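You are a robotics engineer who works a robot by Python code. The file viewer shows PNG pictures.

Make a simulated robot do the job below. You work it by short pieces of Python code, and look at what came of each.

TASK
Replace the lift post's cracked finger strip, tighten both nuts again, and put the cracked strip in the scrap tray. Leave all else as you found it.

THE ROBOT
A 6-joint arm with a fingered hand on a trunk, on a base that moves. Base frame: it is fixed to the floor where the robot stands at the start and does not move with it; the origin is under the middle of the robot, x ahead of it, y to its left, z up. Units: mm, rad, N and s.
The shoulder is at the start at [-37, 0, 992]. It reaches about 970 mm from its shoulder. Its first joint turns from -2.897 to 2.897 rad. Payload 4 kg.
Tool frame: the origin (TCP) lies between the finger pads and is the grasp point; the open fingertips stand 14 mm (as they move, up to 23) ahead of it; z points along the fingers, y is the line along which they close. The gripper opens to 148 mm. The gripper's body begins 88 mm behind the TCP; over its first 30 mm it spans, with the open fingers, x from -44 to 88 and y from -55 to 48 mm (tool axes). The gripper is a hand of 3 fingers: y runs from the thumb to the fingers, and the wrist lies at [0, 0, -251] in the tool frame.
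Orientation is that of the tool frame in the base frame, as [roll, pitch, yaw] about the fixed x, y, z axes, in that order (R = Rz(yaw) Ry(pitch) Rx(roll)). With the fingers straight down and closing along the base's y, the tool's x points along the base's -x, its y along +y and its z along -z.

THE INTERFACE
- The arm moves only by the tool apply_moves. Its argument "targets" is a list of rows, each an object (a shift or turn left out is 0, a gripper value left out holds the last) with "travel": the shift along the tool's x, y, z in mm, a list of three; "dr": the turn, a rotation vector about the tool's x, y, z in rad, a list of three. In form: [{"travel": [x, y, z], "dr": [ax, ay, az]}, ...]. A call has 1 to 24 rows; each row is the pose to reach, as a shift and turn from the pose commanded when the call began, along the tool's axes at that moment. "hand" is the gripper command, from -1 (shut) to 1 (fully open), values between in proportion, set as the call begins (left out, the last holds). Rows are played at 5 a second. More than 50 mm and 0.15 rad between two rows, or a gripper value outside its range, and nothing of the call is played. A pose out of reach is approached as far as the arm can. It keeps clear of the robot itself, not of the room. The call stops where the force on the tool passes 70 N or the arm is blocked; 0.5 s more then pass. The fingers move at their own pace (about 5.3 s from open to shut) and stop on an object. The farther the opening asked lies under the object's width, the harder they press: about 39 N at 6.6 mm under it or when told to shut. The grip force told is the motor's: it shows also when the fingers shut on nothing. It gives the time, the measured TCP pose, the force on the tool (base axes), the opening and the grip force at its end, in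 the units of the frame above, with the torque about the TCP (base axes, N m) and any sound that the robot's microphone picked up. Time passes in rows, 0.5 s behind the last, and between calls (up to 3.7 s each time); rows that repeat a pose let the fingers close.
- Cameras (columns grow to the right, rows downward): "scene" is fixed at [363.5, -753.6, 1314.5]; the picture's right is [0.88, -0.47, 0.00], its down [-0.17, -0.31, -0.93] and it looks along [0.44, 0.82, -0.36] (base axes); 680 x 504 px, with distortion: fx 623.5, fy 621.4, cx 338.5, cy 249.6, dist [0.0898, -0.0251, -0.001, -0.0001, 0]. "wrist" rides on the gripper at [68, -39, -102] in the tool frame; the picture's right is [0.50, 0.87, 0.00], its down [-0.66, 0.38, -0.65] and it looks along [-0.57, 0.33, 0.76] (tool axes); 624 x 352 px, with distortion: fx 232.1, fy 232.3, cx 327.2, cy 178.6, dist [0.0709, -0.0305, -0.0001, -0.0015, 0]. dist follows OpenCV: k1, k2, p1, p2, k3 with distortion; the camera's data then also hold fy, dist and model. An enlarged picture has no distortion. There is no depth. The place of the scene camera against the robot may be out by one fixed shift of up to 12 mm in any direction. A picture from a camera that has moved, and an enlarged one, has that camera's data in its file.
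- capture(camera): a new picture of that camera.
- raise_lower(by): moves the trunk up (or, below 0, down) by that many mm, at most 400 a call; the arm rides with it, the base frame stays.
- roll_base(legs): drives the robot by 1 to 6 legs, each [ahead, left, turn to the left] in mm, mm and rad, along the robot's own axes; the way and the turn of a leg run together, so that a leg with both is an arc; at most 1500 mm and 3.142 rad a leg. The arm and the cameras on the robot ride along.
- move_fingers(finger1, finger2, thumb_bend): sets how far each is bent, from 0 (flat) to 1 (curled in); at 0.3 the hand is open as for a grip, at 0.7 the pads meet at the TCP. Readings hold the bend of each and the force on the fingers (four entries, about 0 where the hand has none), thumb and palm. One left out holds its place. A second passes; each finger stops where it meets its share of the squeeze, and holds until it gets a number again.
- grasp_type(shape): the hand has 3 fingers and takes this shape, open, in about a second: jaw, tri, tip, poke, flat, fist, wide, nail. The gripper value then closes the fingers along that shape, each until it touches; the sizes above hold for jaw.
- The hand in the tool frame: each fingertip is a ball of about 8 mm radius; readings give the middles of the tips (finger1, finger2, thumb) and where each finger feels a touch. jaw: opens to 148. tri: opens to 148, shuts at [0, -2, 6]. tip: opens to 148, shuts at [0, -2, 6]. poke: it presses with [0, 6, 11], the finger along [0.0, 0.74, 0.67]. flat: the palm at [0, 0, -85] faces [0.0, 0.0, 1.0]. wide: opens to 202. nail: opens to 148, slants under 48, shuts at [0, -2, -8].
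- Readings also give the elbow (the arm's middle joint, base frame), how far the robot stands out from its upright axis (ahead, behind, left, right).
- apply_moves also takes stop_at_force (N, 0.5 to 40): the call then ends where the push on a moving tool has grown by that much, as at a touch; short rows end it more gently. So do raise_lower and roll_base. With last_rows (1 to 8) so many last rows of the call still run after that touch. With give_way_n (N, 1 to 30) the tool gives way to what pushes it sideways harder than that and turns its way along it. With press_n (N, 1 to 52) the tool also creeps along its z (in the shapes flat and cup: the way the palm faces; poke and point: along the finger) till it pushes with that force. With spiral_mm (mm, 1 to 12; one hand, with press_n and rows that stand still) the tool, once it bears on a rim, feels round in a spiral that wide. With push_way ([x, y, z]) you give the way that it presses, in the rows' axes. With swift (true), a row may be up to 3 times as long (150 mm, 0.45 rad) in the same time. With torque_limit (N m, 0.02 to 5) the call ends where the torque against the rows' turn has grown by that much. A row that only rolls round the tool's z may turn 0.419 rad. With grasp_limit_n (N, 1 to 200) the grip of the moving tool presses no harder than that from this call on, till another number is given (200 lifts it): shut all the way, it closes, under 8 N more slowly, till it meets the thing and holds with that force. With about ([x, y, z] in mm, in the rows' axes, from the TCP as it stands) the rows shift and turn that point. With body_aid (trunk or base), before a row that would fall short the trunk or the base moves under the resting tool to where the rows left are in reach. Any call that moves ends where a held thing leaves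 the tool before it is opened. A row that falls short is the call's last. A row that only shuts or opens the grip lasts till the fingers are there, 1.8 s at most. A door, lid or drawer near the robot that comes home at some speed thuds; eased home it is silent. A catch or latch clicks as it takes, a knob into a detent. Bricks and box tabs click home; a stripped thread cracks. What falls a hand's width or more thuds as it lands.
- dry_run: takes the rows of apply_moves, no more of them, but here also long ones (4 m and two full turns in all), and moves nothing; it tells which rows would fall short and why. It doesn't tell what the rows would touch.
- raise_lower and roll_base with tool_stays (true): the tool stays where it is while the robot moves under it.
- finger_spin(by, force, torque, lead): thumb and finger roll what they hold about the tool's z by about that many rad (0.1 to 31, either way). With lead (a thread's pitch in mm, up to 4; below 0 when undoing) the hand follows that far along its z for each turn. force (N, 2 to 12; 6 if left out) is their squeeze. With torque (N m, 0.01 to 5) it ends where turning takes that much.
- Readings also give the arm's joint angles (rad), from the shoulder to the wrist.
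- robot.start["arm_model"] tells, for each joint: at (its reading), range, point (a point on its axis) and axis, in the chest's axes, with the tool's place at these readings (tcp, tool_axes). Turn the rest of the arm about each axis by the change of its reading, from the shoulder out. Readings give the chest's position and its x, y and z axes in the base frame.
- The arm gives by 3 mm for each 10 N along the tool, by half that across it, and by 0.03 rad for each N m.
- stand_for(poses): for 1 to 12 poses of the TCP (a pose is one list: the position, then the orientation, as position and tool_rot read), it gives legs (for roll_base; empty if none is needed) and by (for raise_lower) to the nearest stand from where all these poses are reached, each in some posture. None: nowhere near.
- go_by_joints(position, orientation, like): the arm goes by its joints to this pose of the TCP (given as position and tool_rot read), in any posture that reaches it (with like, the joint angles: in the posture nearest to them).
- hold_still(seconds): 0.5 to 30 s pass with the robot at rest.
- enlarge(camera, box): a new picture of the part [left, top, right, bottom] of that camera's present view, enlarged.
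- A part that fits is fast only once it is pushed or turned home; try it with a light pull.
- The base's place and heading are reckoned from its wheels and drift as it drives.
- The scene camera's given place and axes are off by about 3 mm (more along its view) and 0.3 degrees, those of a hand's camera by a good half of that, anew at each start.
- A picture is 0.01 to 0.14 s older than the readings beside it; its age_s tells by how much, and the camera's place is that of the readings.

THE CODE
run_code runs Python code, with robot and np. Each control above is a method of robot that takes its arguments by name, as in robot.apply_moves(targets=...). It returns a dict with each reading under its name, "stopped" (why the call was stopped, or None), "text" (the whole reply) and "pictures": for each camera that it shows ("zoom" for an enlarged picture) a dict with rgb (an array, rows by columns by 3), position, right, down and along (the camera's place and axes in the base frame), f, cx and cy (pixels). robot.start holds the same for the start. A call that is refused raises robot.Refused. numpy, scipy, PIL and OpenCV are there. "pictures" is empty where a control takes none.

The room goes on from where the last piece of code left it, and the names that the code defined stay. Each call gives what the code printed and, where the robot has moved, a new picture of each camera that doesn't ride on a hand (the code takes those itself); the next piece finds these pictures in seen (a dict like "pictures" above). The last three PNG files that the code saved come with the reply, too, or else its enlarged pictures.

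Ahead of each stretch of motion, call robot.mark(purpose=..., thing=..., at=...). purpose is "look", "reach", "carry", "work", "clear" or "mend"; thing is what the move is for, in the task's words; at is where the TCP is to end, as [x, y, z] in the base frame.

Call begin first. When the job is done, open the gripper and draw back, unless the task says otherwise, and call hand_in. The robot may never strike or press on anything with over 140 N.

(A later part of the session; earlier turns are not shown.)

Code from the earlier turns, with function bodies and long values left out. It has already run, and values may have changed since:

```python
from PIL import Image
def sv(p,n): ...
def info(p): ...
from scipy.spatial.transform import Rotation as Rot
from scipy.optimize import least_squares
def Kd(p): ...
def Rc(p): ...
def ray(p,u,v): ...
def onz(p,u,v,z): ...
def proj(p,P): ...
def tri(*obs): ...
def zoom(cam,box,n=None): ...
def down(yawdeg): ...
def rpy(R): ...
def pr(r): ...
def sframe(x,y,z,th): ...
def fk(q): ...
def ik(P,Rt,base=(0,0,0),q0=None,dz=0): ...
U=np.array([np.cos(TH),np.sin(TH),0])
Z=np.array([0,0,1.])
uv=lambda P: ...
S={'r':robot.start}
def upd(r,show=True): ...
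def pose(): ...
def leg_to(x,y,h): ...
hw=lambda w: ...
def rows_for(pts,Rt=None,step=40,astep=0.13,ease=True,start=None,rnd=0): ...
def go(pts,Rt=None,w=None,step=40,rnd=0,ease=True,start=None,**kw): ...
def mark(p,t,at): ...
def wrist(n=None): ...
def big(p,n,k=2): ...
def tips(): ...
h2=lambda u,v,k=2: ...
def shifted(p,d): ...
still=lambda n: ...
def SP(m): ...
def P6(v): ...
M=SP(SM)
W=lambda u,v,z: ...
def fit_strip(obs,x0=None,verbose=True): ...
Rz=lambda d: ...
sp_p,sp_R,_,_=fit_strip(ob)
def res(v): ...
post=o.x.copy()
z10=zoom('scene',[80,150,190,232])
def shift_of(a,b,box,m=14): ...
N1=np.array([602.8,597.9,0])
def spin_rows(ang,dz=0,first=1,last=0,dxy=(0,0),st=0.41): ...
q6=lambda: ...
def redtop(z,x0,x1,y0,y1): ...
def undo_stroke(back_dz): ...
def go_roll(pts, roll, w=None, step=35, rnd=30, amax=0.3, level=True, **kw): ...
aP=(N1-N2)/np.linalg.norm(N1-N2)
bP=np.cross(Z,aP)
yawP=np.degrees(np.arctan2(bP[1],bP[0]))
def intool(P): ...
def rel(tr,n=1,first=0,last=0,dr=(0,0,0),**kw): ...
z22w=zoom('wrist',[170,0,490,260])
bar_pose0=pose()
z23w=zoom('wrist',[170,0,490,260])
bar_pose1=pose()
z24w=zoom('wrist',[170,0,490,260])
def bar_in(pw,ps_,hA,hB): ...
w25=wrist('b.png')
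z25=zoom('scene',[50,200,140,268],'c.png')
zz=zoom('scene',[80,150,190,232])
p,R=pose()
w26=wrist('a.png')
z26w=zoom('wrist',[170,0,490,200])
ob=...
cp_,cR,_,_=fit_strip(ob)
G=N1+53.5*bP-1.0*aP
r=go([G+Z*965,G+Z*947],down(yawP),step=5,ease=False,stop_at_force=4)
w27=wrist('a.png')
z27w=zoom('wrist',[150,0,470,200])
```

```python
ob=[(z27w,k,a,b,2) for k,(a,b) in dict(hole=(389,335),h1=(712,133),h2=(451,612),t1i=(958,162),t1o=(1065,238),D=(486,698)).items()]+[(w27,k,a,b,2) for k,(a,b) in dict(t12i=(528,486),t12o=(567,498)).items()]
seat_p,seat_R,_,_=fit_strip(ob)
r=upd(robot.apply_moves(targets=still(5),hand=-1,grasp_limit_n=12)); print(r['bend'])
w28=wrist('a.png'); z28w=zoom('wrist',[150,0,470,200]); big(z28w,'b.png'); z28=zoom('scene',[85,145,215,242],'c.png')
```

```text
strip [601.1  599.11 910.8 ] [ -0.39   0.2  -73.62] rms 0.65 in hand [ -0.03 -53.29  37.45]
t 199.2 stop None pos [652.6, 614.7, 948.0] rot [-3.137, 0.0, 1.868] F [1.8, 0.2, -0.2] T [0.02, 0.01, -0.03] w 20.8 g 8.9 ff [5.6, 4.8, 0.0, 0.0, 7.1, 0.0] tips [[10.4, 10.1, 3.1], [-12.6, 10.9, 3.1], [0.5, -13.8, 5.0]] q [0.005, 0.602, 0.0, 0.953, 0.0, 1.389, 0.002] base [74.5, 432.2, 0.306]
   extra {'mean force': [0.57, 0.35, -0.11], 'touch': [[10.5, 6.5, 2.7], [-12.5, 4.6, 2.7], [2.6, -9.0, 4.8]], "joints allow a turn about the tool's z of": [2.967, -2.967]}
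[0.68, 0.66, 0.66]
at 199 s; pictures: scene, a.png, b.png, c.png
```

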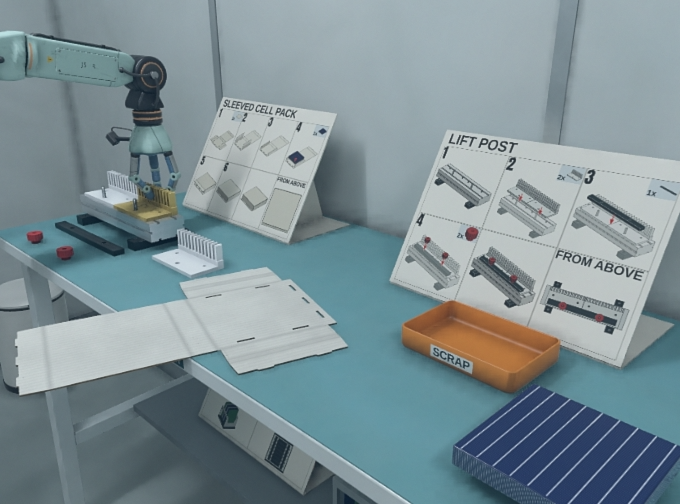

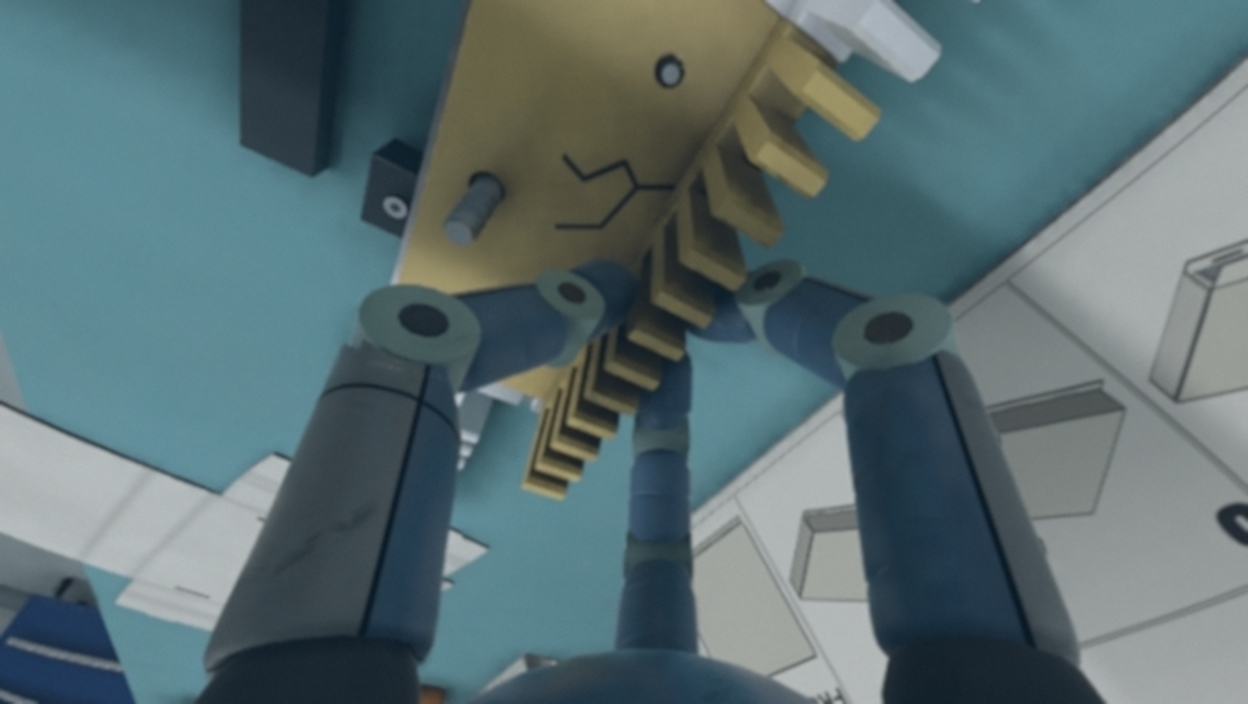

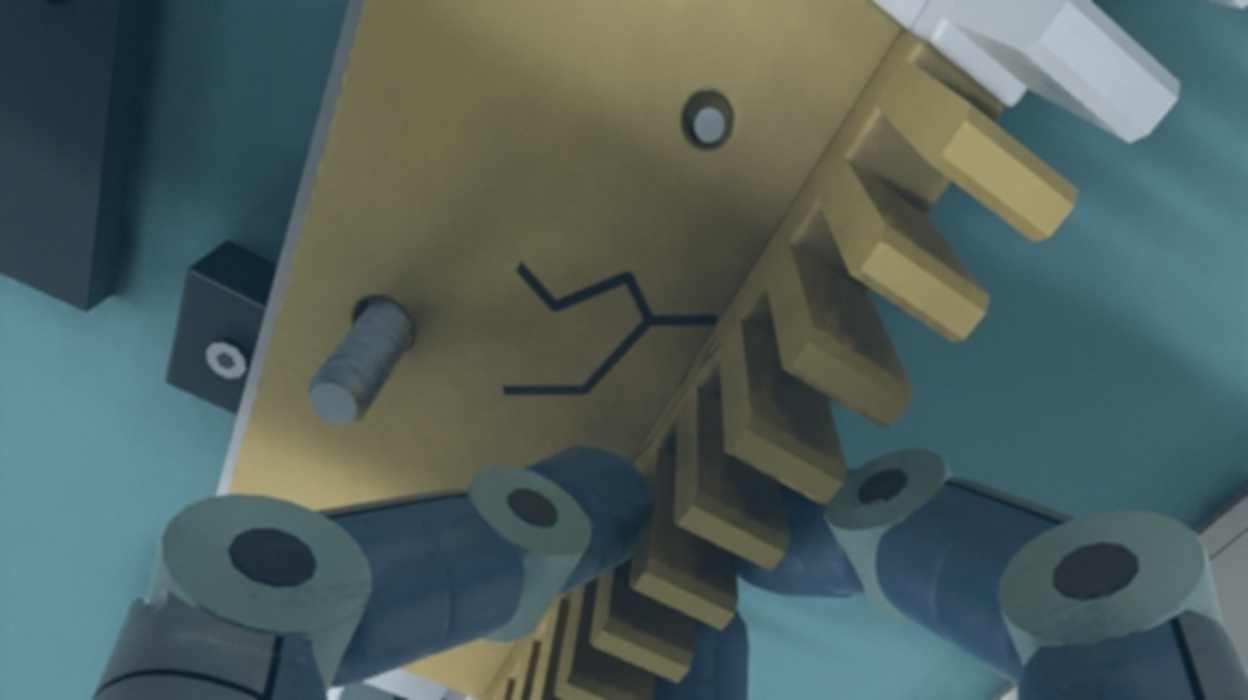

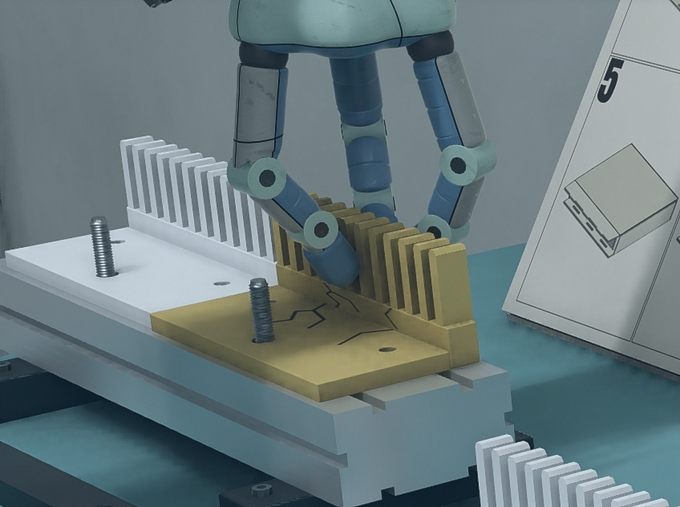

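```python
KC=W(655,215,0)
mark('carry','cracked finger strip',KC+Z*888)
rows=[{'travel':[-0.7,0.8,-4.0*i],'dr':[0,0,0]} for i in range(1,13)]
r=upd(robot.apply_moves(targets=rows,stop_at_force=7,grasp_limit_n=14)); print(r['bend'])
w29=wrist('a.png'); z29w=zoom('wrist',[150,0,470,200]); big(z29w,'b.png'); z29=zoom('scene',[85,135,215,232],'c.png')
```

```text
t 202.1 stop None pos [654.2, 614.2, 996.2] rot [-3.139, 0.0, 1.868] F [0.3, -0.7, -1.3] T [0.0, -0.05, 0.03] w 19.9 g 13.9 ff [9.4, 7.9, 0.0, 0.0, 15.5, 0.1] tips [[11.1, 8.8, 2.8], [-13.4, 7.0, 1.9], [0.2, -15.3, 5.9]] q [0.007, 0.604, 0.0, 0.812, 0.0, 1.527, 0.0] base [74.5, 432.2, 0.306]
   extra {'touch': [[10.7, 3.0, 3.9], [-10.2, 2.3, 4.0], [1.7, -10.4, 4.3]], "joints allow a turn about the tool's z of": [2.967, -2.967]}
[0.68, 0.68, 0.66]
at 202 s; pictures: scene, a.png, b.png, c.png
```

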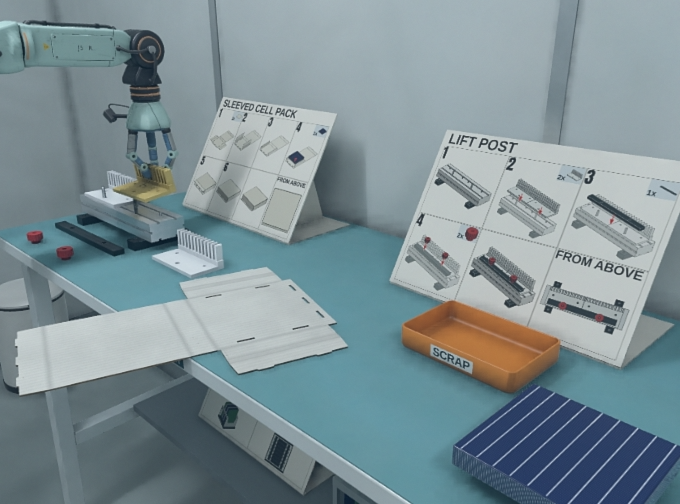

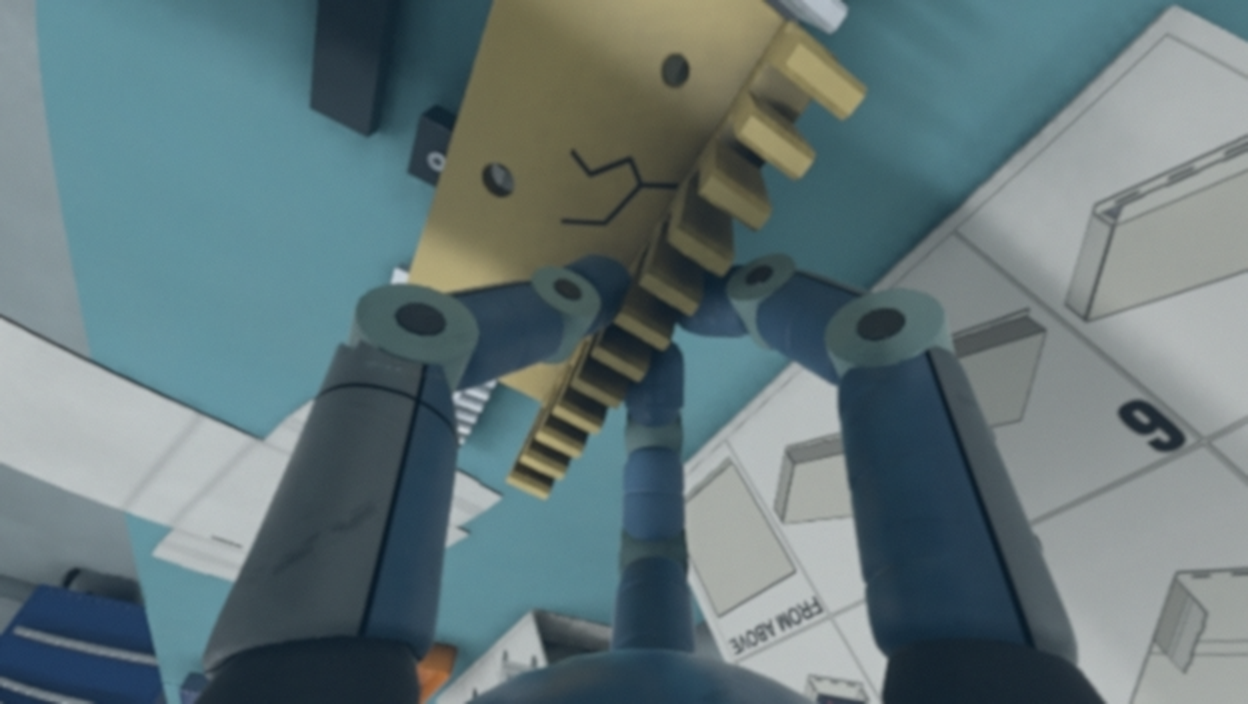

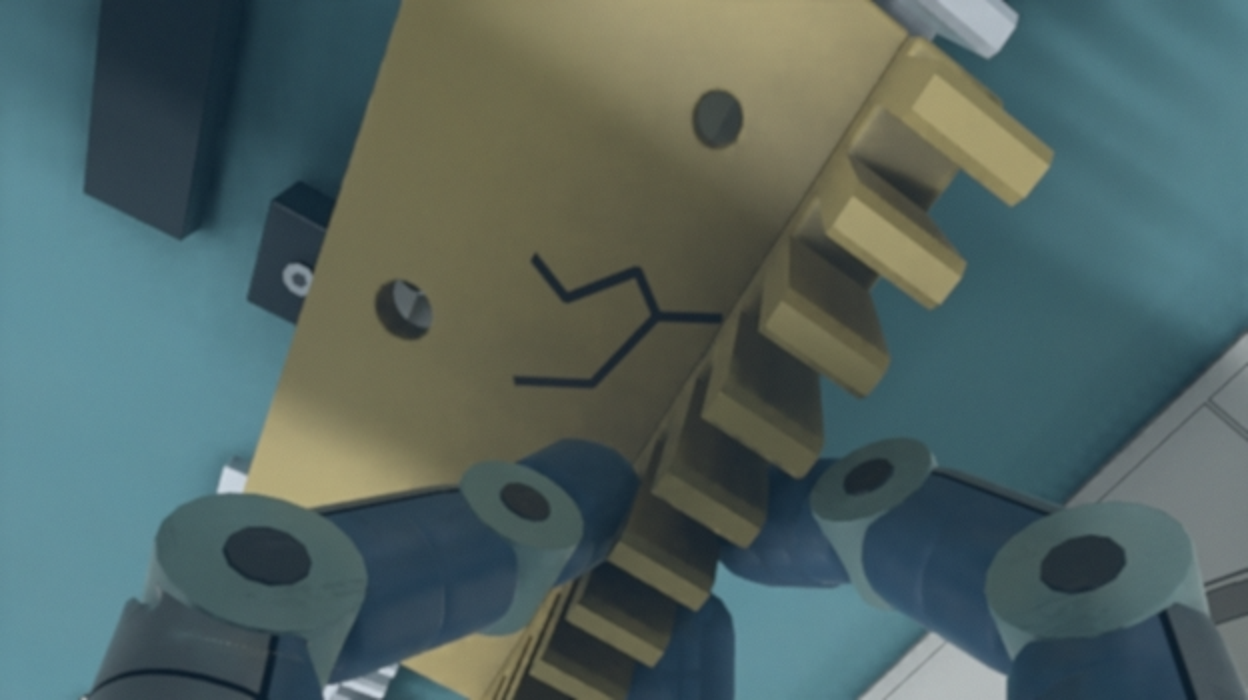

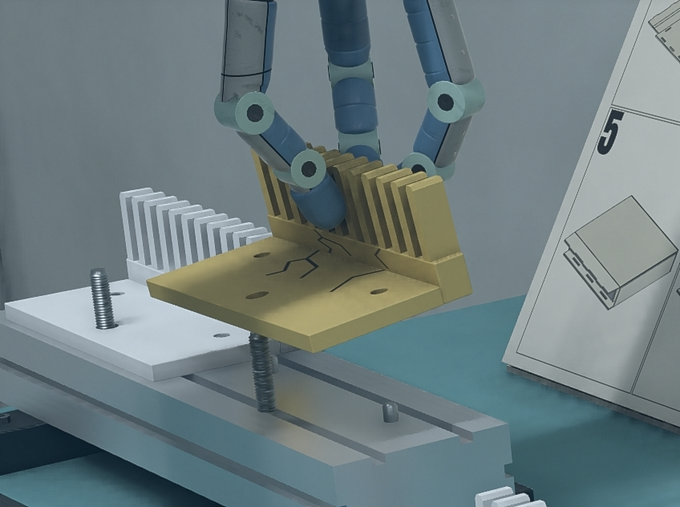

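```python
ob=[(z29w,k,a,b,2) for k,(a,b) in dict(hole=(404,309),h1=(718,120),C=(908,37),t1i=(921,90),t1o=(1038,184),D=(474,699)).items()]+[(w29,k,a,b,2) for k,(a,b) in dict(t12i=(508,479),t12o=(546,496)).items()]
ps,Rw,ph,Rh=fit_strip(ob)
print({k:uv(ps+Rw@M[k]) for k in('Ab','Bb','bl','br')})
dP=post[6:9]
print('bar corners',[uv(onz(shifted(z25,dP),*q,863.3)) for q in[(470,383),(549,360),(49,172),(125,156)]])
print('bar corners w',[uv(onz(z27w,*h2(*q),863.3)) for q in[(88,311)]],[uv(onz(z29w,*h2(*q),863.3)) for q in[(84,192),(181,239)]])
print('spare',{k:uv(sp_p+sp_R@M[k]) for k in('Ab','Bb','bl','br')})
print('card',uv(onz(w25,*h2(28,412),853)),uv(onz(w28,*h2(276,453),855)),uv(onz(w28,*h2(220,492),853)))
```

```text
strip [603.94 598.6  953.38] [  8.28  -1.93 -74.72] rms 0.93 in hand [ -0.2  -52.51  42.96]
{'Ab': array([742.63, 463.19, 948.89]), 'Bb': array([737.63, 321.54, 953.65]), 'bl': array([815.37, 460.97, 959.47]), 'br': array([810.36, 319.33, 964.23])}
bar corners [array([663.42, 330.6 , 863.3 ]), array([687.31, 331.76, 863.3 ]), array([658.68, 595.43, 863.3 ]), array([682.06, 594.36, 863.3 ])]
bar corners w [array([686.45, 336.25, 863.3 ])] [array([663.06, 333.08, 863.3 ]), array([686.49, 333.36, 863.3 ])]
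spare {'Ab': array([709.01, 265.44, 850.43]), 'Bb': array([706.39, 123.65, 851.33]), 'bl': array([782.53, 264.08, 850.02]), 'br': array([779.91, 122.29, 850.92])}
card [402.62 130.91 853.  ] [678.96 124.57 855.  ] [647.28  53.57 853.  ]
at 202 s; pictures: none, as the robot has not moved
```

```python
Rt=Rz(-73)@Rh.T; Pt=W(605,215,851)-Rt@ph; print(uv(Pt))
mark('carry','cracked finger strip',Pt)
p,R=pose()
r=go([p+Z*18,Pt+Z*115,Pt+Z*12],Rt,step=24,rnd=45)
if not r['stopped']:
    p,R=pose()
    r=go([p-Z*20],step=4,ease=False,stop_at_force=3)
w30=wrist('a.png'); z30=zoom('scene',[60,170,230,297],'b.png'); z30p=zoom('scene',[80,160,190,242],'c.png')
```

```text
[663.22 215.06 885.84]
t 206.1 stop None pos [569.7, 402.1, 895.2] rot [-3.005, -0.034, 1.891] F [0.0, 0.2, -2.7] T [0.04, -0.01, -0.03] w 20.1 g 14.2 ff [9.4, 9.3, 0.0, 0.0, 17.0, 0.0] tips [[11.1, 8.8, 2.8], [-13.0, 6.4, 3.2], [0.2, -15.3, 5.9]] q [0.365, 0.419, 0.0, 1.47, 0.056, 1.206, -0.405] base [74.5, 432.2, 0.306]
   extra {'touch': [[10.8, 2.7, 4.8], [-11.6, 2.9, 3.0], [1.9, -10.8, 4.8]], "joints allow a turn about the tool's z of": [3.316, -2.618]}
t 207.5 stop stopped in row 5: the force on the tool changed by as much as was asked; the commanded pose now lies on the row's line, as far along as the tool got pos [570.0, 402.6, 886.4] rot [-3.001, -0.04, 1.892] F [0.6, 0.1, -2.1] T [-0.01, -0.04, 0.01] w 19.8 g 13.8 ff [9.5, 9.7, 0.0, 0.0, 17.4, 0.0] tips [[11.1, 8.8, 2.8], [-11.8, 6.8, 3.2], [0.2, -15.3, 5.9]] q [0.365, 0.431, 0.0, 1.475, 0.059, 1.196, -0.408] base [74.5, 432.2, 0.306]
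   extra {'touch': [[10.9, 3.3, 4.2], [-12.0, 3.3, 3.2], [1.2, -11.5, 5.7]], "joints allow a turn about the tool's z of": [3.316, -2.618], 'stopped in row 5': "the force on the tool changed by as much as was asked; the commanded pose now lies on the row's line, as far along as the tool got"}
at 208 s; pictures: scene, a.png, b.png, c.png
```

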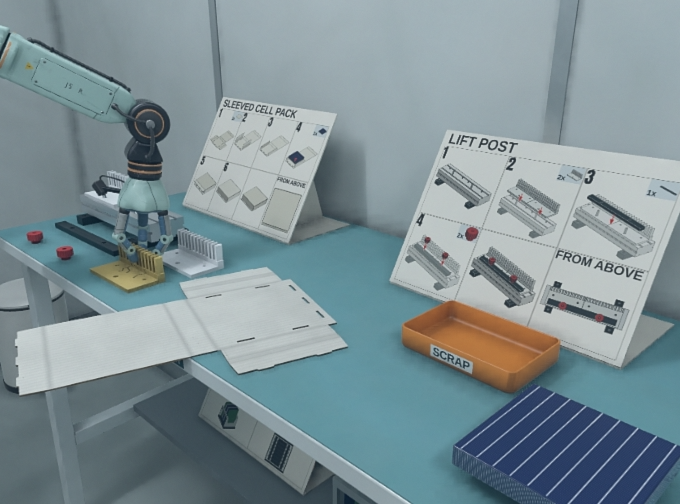

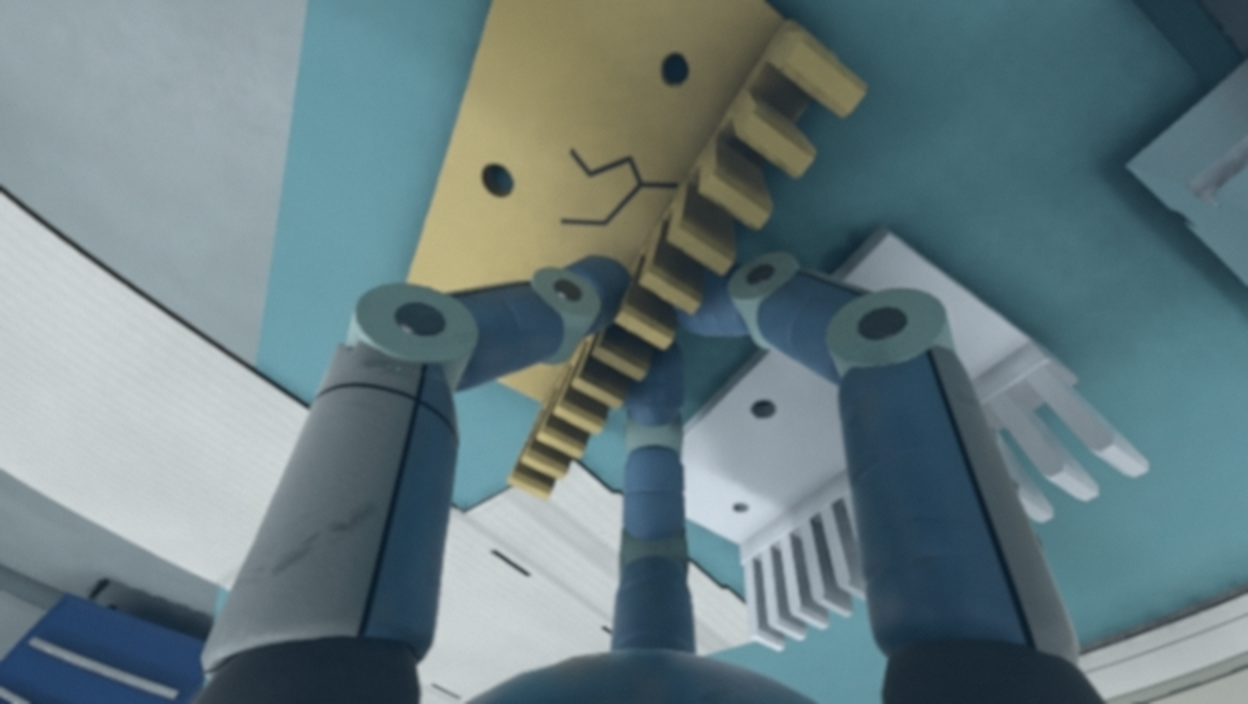

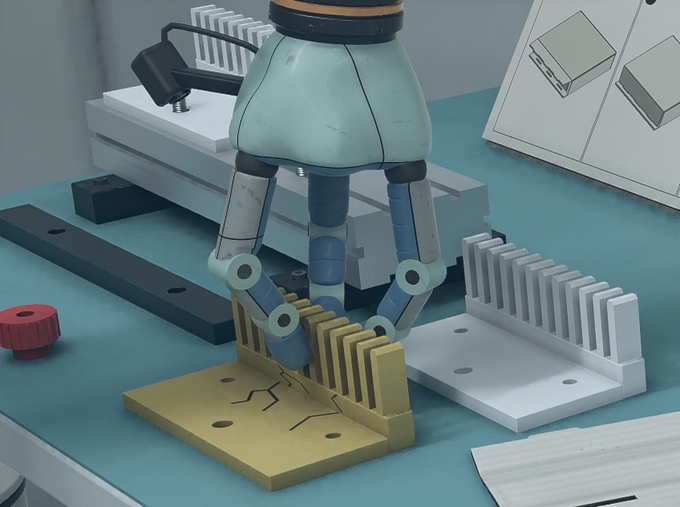

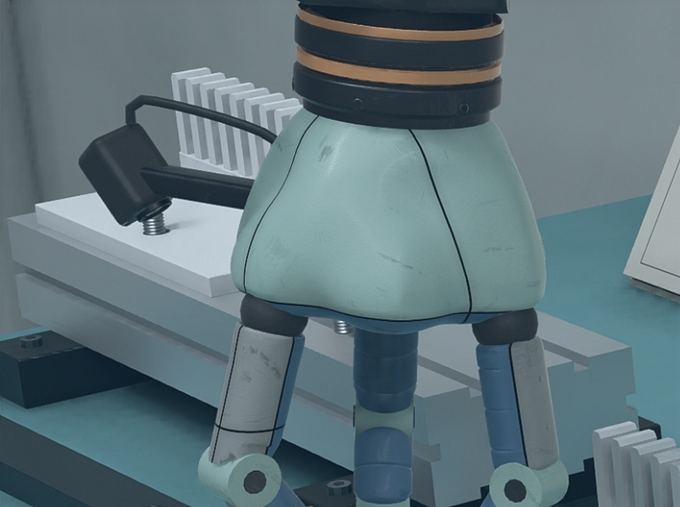

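```python
p,R=pose()
mark('clear','cracked finger strip',p+Z*50)
r=upd(robot.apply_moves(targets=still(1),hand=hw(50)))
w31=wrist(); z31w=zoom('wrist',[150,0,470,200]); big(z31w,'a.png'); Image.fromarray(w31['rgb']).resize((1248,704),Image.LANCZOS).save('b.png')
p,R=pose()
for h in (0,40,50,65):
    P=seat_p-Rt@ph+Z*h
    print(h,robot.dry_run(targets=[{'travel':list(map(float,R.T@(P-p))),'dr':[0,0,0]}])['text'][:200],ik(P,Rt,(74.5,432.2,0.306)))
```

```text
t 208.8 stop None pos [568.8, 403.9, 887.2] rot [-2.999, -0.04, 1.892] F [-0.1, -0.3, -0.3] T [-0.02, 0.0, -0.01] w 50.0 g 0.1 ff [0.1, 0.1, 0.0, 0.0, 0.0, 0.0] tips [[29.2, 17.1, 5.4], [-28.5, 16.6, 5.4], [-0.3, -32.6, 6.1]] q [0.365, 0.431, 0.0, 1.477, 0.059, 1.196, -0.408] base [74.5, 432.2, 0.306]
   extra {'mean force': [0.39, -0.11, -0.22], "joints allow a turn about the tool's z of": [3.316, -2.618]}
0 every row is in reach
fingertips at the last pose, as now bent (base frame): [[662.0, 648.0, 938.0], [681.0, 593.0, 935.0], [625.0, 605.0, 944.0]] (array([ 0.02,  0.84,  0.5 ,  0.04,  1.74, -0.03]), 0.0)
40 every row is in reach
fingertips at the last pose, as now bent (base frame): [[662.0, 648.0, 978.0], [681.0, 594.0, 975.0], [625.0, 605.0, 984.0]] (array([ 0.02,  0.93,  0.21,  0.04,  1.94, -0.02]), 3.7)
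50 every row is in reach
fingertips at the last pose, as now bent (base frame): [[662.0, 648.0, 988.0], [681.0, 594.0, 985.0], [625.0, 605.0, 993.0]] (array([ 0.02,  0.92,  0.21,  0.04,  1.95, -0.02]), 6.4)
65 would fall short: row 1 (row 1: joint 5 at its end (1 is at the shoulder); short by 10.0 mm and 0.0 rad; the last pose is in reach with the trunk moved by 150.0 mm; with body_aid the robot looks for a (array([ 0.02,  0.89,  0.21,  0.04,  1.96, -0.02]), 10.7)
at 209 s; pictures: scene, a.png, b.png
```

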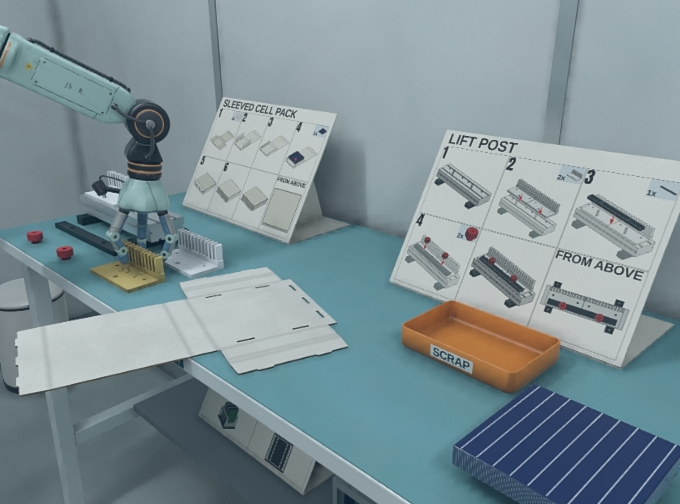

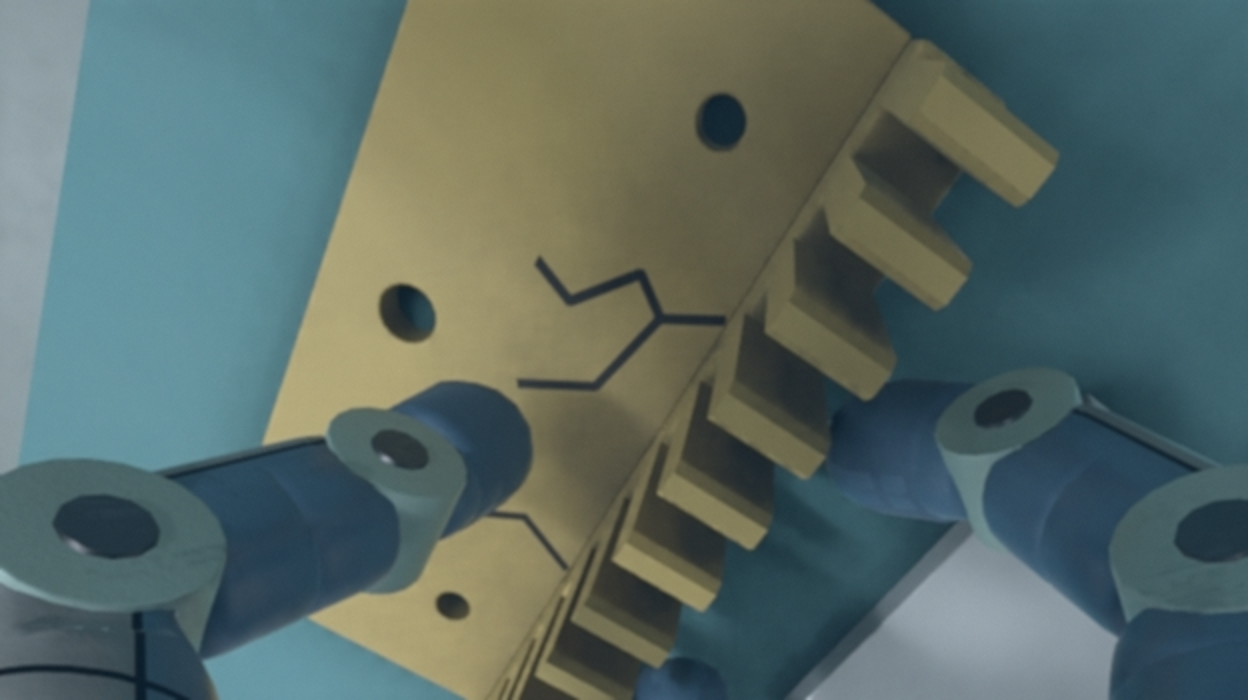

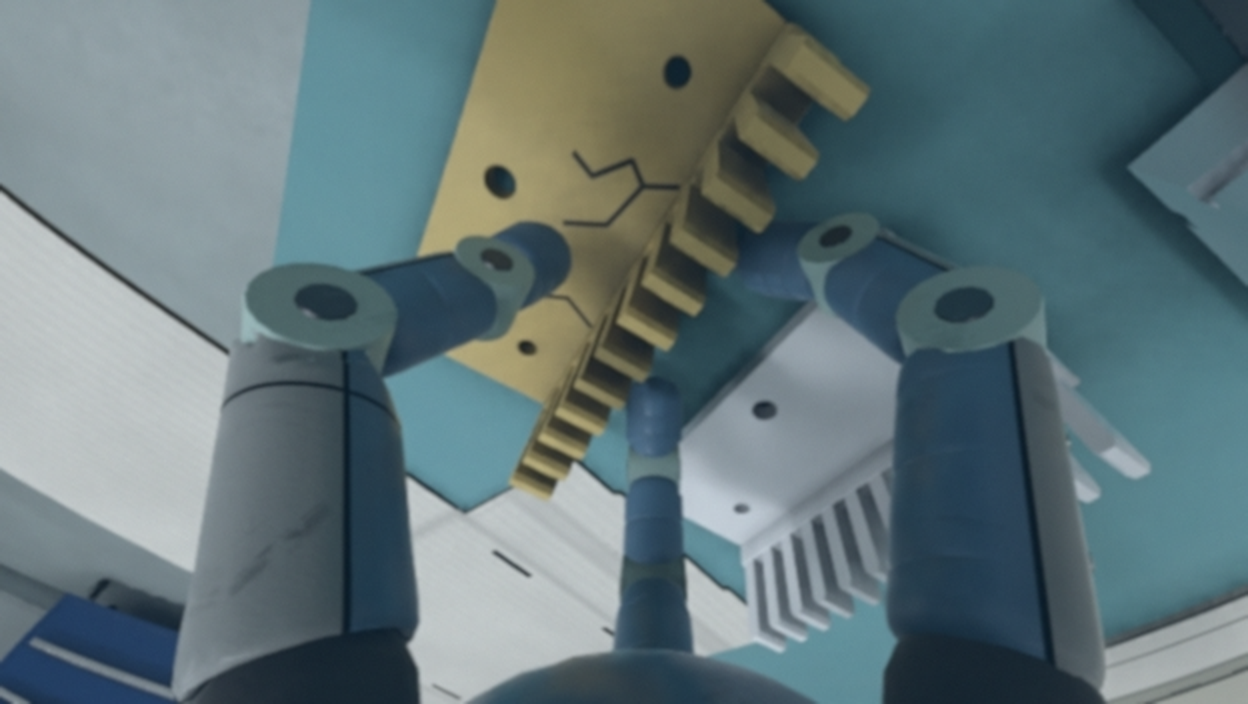

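```python
ob=[(z31w,k,a,b,2) for k,(a,b) in dict(hole=(408,313),h1=(721,122),h2=(453,606),C=(911,38),t1i=(926,92),t1o=(1043,185),D=(484,702)).items()]+[(w31,k,a,b,2) for k,(a,b) in dict(t12i=(510,480),t12o=(549,497)).items()]
ck_p,ck_R,_,_=fit_strip(ob)
p,R=pose(); mark('clear','cracked finger strip',p+Z*85)
r=upd(robot.raise_lower(by=85)); print(r['chest position'],r['chest axes'],r['trunk travel left (down, up)'])
def ik2(P,Rt):
    r=S['r']; cp=np.array(r['chest position']); ca=np.array(r['chest axes']).T; idx=[0,1,3,4,5,6]; q0=np.array(r['joint angles'],float)
    def f(v):
        q=q0.copy(); q[idx]=v; p,R=fk(q)
        return np.r_[cp+ca@p-P,300*Rot.from_matrix((ca@R).T@Rt).as_rotvec()]
    o=least_squares(f,q0[idx]); return o.x,round(float(np.linalg.norm(o.fun)),1)
for h in (0,45,65): print(ik2(seat_p-Rt@ph+Z*h,Rt))
w32=wrist('a.png')
```

```text
strip [514.09 387.58 851.51] [  0.18   0.35 -72.69] rms 0.72 in hand [  0.36 -51.41  43.48]
t 210.4 stop None pos [568.1, 402.8, 971.5] rot [-2.999, -0.04, 1.892] F [-0.2, 0.4, -0.1] T [0.01, 0.0, 0.02] w 49.8 g 0.0 ff [0.0, 0.0, 0.0, 0.0, 0.0, 0.0] tips [[29.4, 15.9, 6.6], [-28.7, 16.9, 6.4], [-0.3, -32.6, 6.1]] q [0.363, 0.452, 0.0, 1.485, 0.047, 1.196, -0.401] base [74.5, 432.2, 0.306]
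[14.2, 415.9, 1079.1] [[0.94, 0.2973, -0.1673], [-0.3015, 0.9535, 0.0], [0.1595, 0.0504, 0.9859]] [-226.0, 91.0]
(array([ 0.02,  0.83,  0.82,  0.04,  1.46, -0.04]), 0.0)
(array([ 0.02,  0.82,  0.73,  0.04,  1.58, -0.04]), 0.0)
(array([ 0.02,  0.81,  0.67,  0.04,  1.63, -0.04]), 0.0)
at 210 s; pictures: scene, a.png
```

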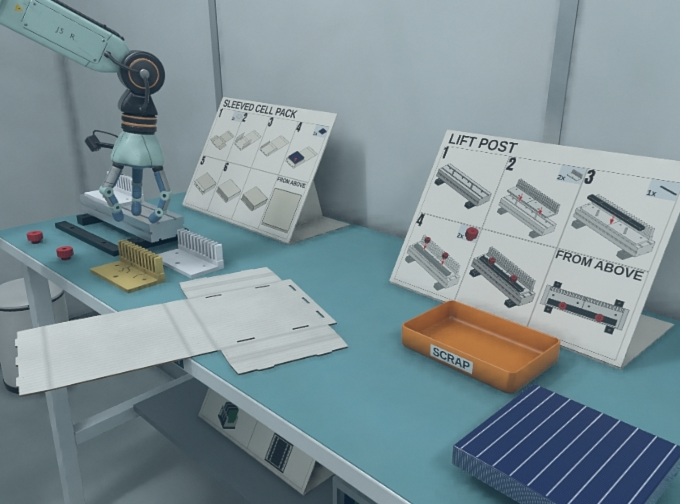

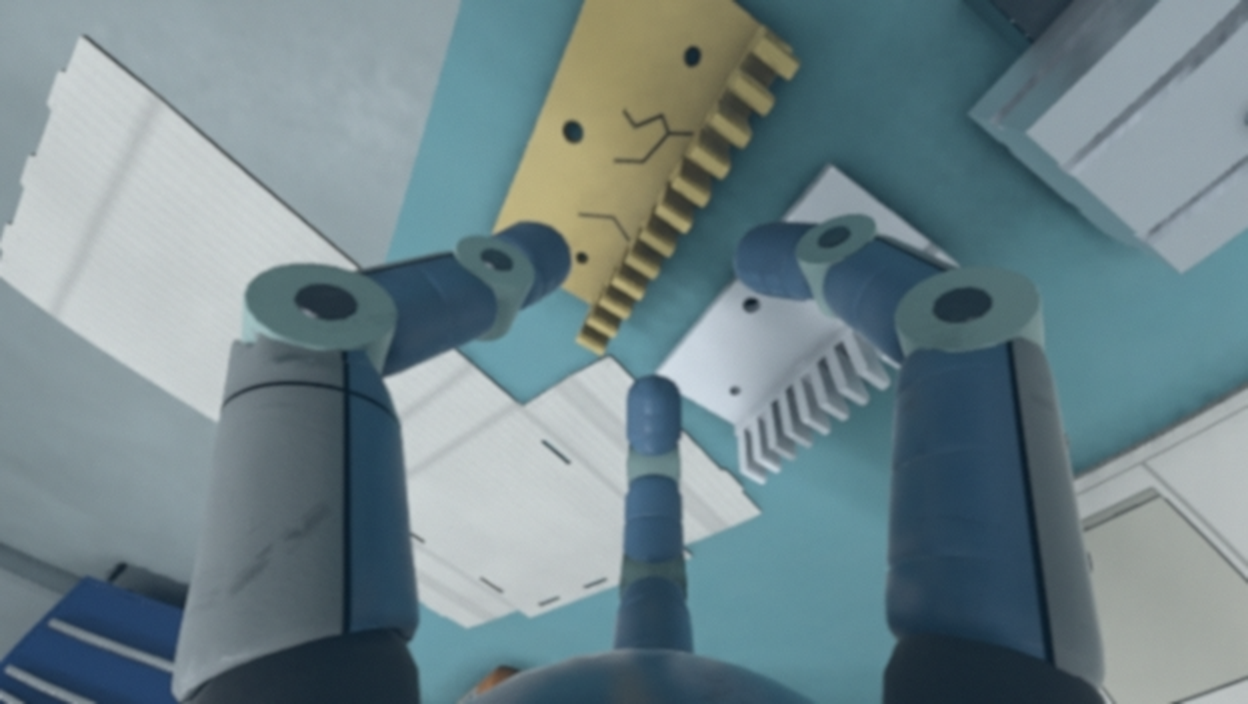

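```python
Rh_des=np.diag([-1,1,-1.])@Rot.from_euler('x',np.radians(6)).as_matrix()
ph_des=np.array([0,-52,41.])
Rsp=Rz(-73.8)@Rh_des.T; G=np.r_[sp_p[:2],851]-Rsp@ph_des; print(G,uv(G))
mark('reach','spare finger strip',G)
r=go([G+Z*70,G+Z*32],Rsp,w=56,rnd=40,step=28)
w33=wrist('a.png'); z33w=zoom('wrist',[150,0,470,200]); big(z33w,'b.png'); z33=zoom('scene',[80,160,190,242],'c.png')
```

```text
[685.68 415.92 886.34] [778.35 193.2  886.34]
t 212.2 stop None pos [687.2, 416.4, 917.6] rot [-3.032, 0.003, 1.857] F [-0.5, 0.3, -1.1] T [-0.02, 0.0, 0.01] w 55.1 g 0.0 ff [0.1, 0.0, 0.1, 0.1, 0.0, 0.1] tips [[31.5, 17.9, 6.5], [-30.6, 17.3, 6.4], [-0.1, -36.7, 6.4]] q [0.319, 0.824, 0.0, 0.937, 0.019, 1.325, -0.304] base [74.5, 432.2, 0.306]
   extra {"joints allow a turn about the tool's z of": [3.316, -2.618]}
at 212 s; pictures: scene, a.png, b.png, c.png
```

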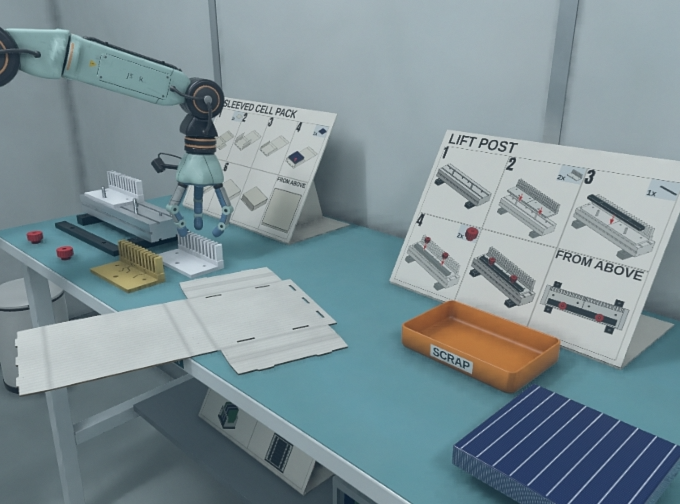

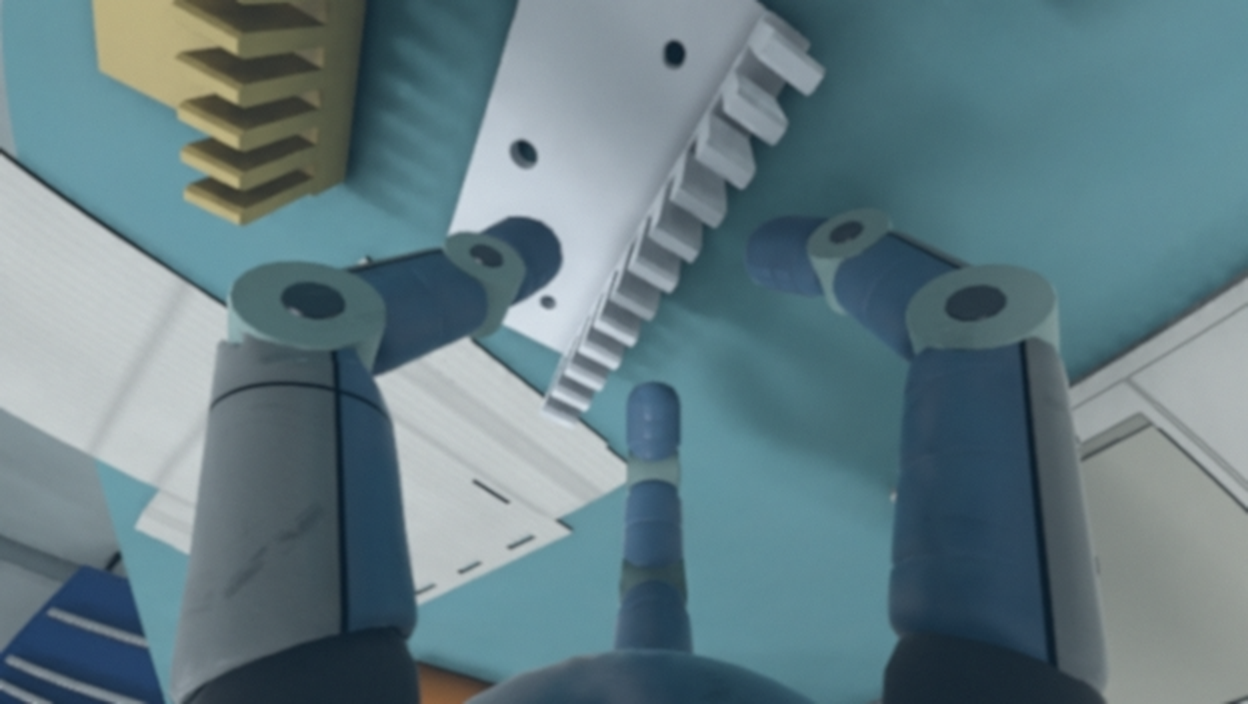

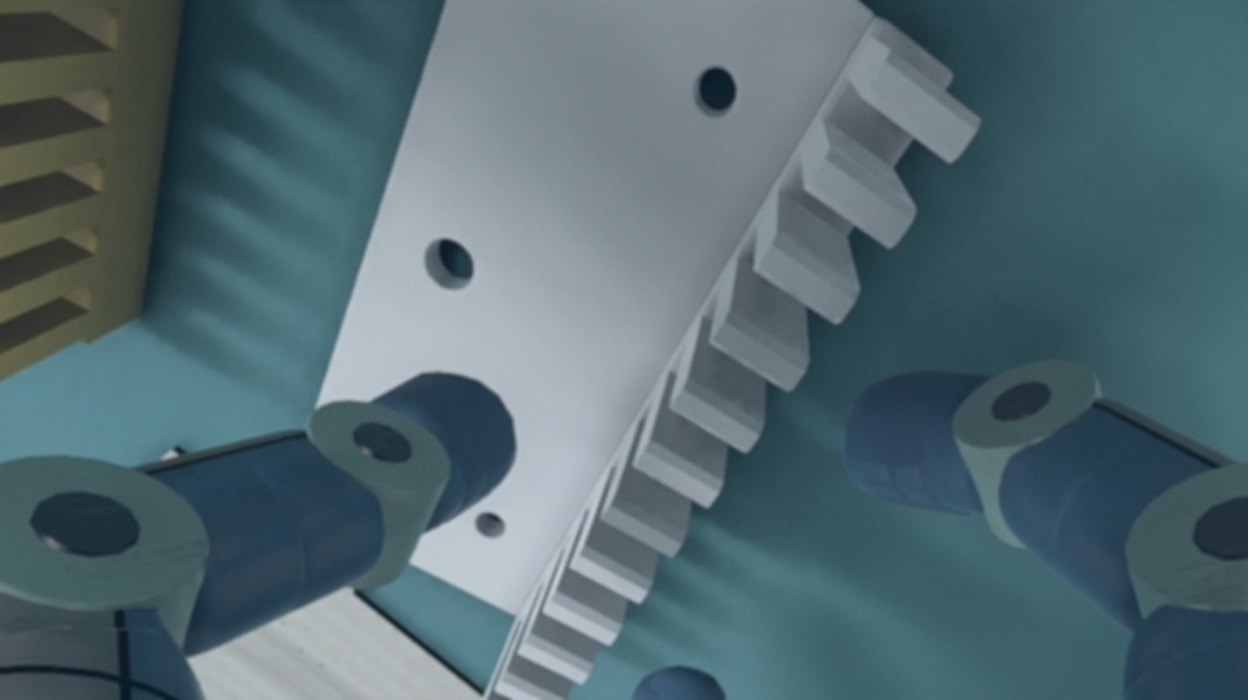

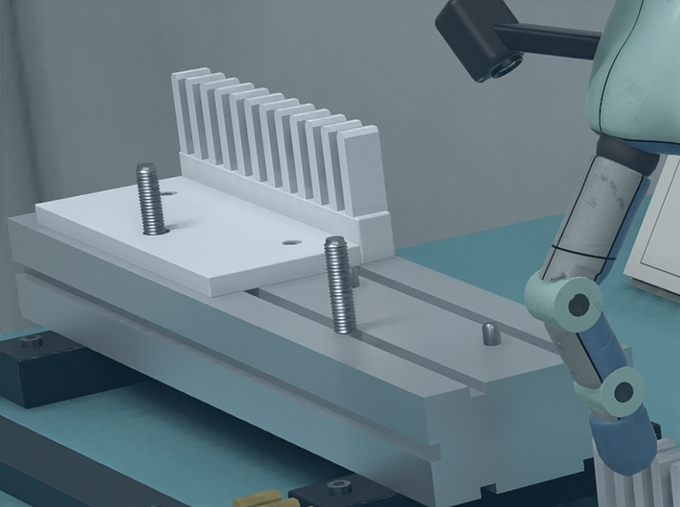

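```python
ob=[(z33w,k,a,b,2) for k,(a,b) in dict(hole=(449,264),h1=(716,92),h2=(490,525),C=(875,14),t1i=(878,60),t1o=(968,144),D=(516,616)).items()]
sp_p,sp_R,_,_=fit_strip(ob)
G=sp_p-Rsp@ph_des; print(G)
r=go([G+Z*18,G],Rsp,step=12,rnd=8)
z34w=zoom('wrist',[150,0,470,200])
r=upd(robot.apply_moves(targets=still(5),hand=-1,grasp_limit_n=13)); print(r['bend'])
z35w=zoom('wrist',[150,0,470,200])
big(z34w,'a.png'); big(z35w,'b.png'); z35=zoom('scene',[135,200,255,290],'c.png')
```

```text
strip [632.02 400.12 852.36] [  0.99  -0.36 -73.91] rms 1.44 in hand [  0.15 -50.05  71.14]
[685.8  415.74 887.7 ]
t 213.3 stop None pos [686.1, 415.0, 888.8] rot [-3.04, -0.004, 1.856] F [-0.5, 0.4, -0.4] T [-0.03, 0.01, 0.0] w 55.1 g 0.0 ff [0.0, 0.1, 0.0, 0.1, 0.1, 0.0] tips [[31.5, 17.9, 6.5], [-30.6, 17.3, 6.4], [-0.1, -36.7, 6.4]] q [0.321, 0.846, 0.0, 0.981, 0.028, 1.253, -0.309] base [74.5, 432.2, 0.306]
   extra {"joints allow a turn about the tool's z of": [3.316, -2.618]}
t 215.9 stop None pos [686.1, 415.1, 889.0] rot [-3.04, -0.004, 1.858] F [1.1, -0.5, 0.8] T [0.0, -0.02, 0.01] w 19.5 g 13.0 ff [7.4, 7.0, 0.0, 0.0, 12.1, 0.0] tips [[9.6, 9.0, 3.6], [-12.0, 9.3, 2.5], [0.0, -14.1, 5.0]] q [0.321, 0.846, 0.0, 0.981, 0.028, 1.253, -0.311] base [74.5, 432.2, 0.306]
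   extra {'mean force': [0.14, -0.03, 0.08], 'touch': [[8.2, 4.6, 4.2], [-9.0, 3.9, 4.1], [0.6, -9.9, 4.2]], "joints allow a turn about the tool's z of": [3.316, -2.618]}
[0.68, 0.68, 0.66]
at 216 s; pictures: scene, a.png, b.png, c.png
```

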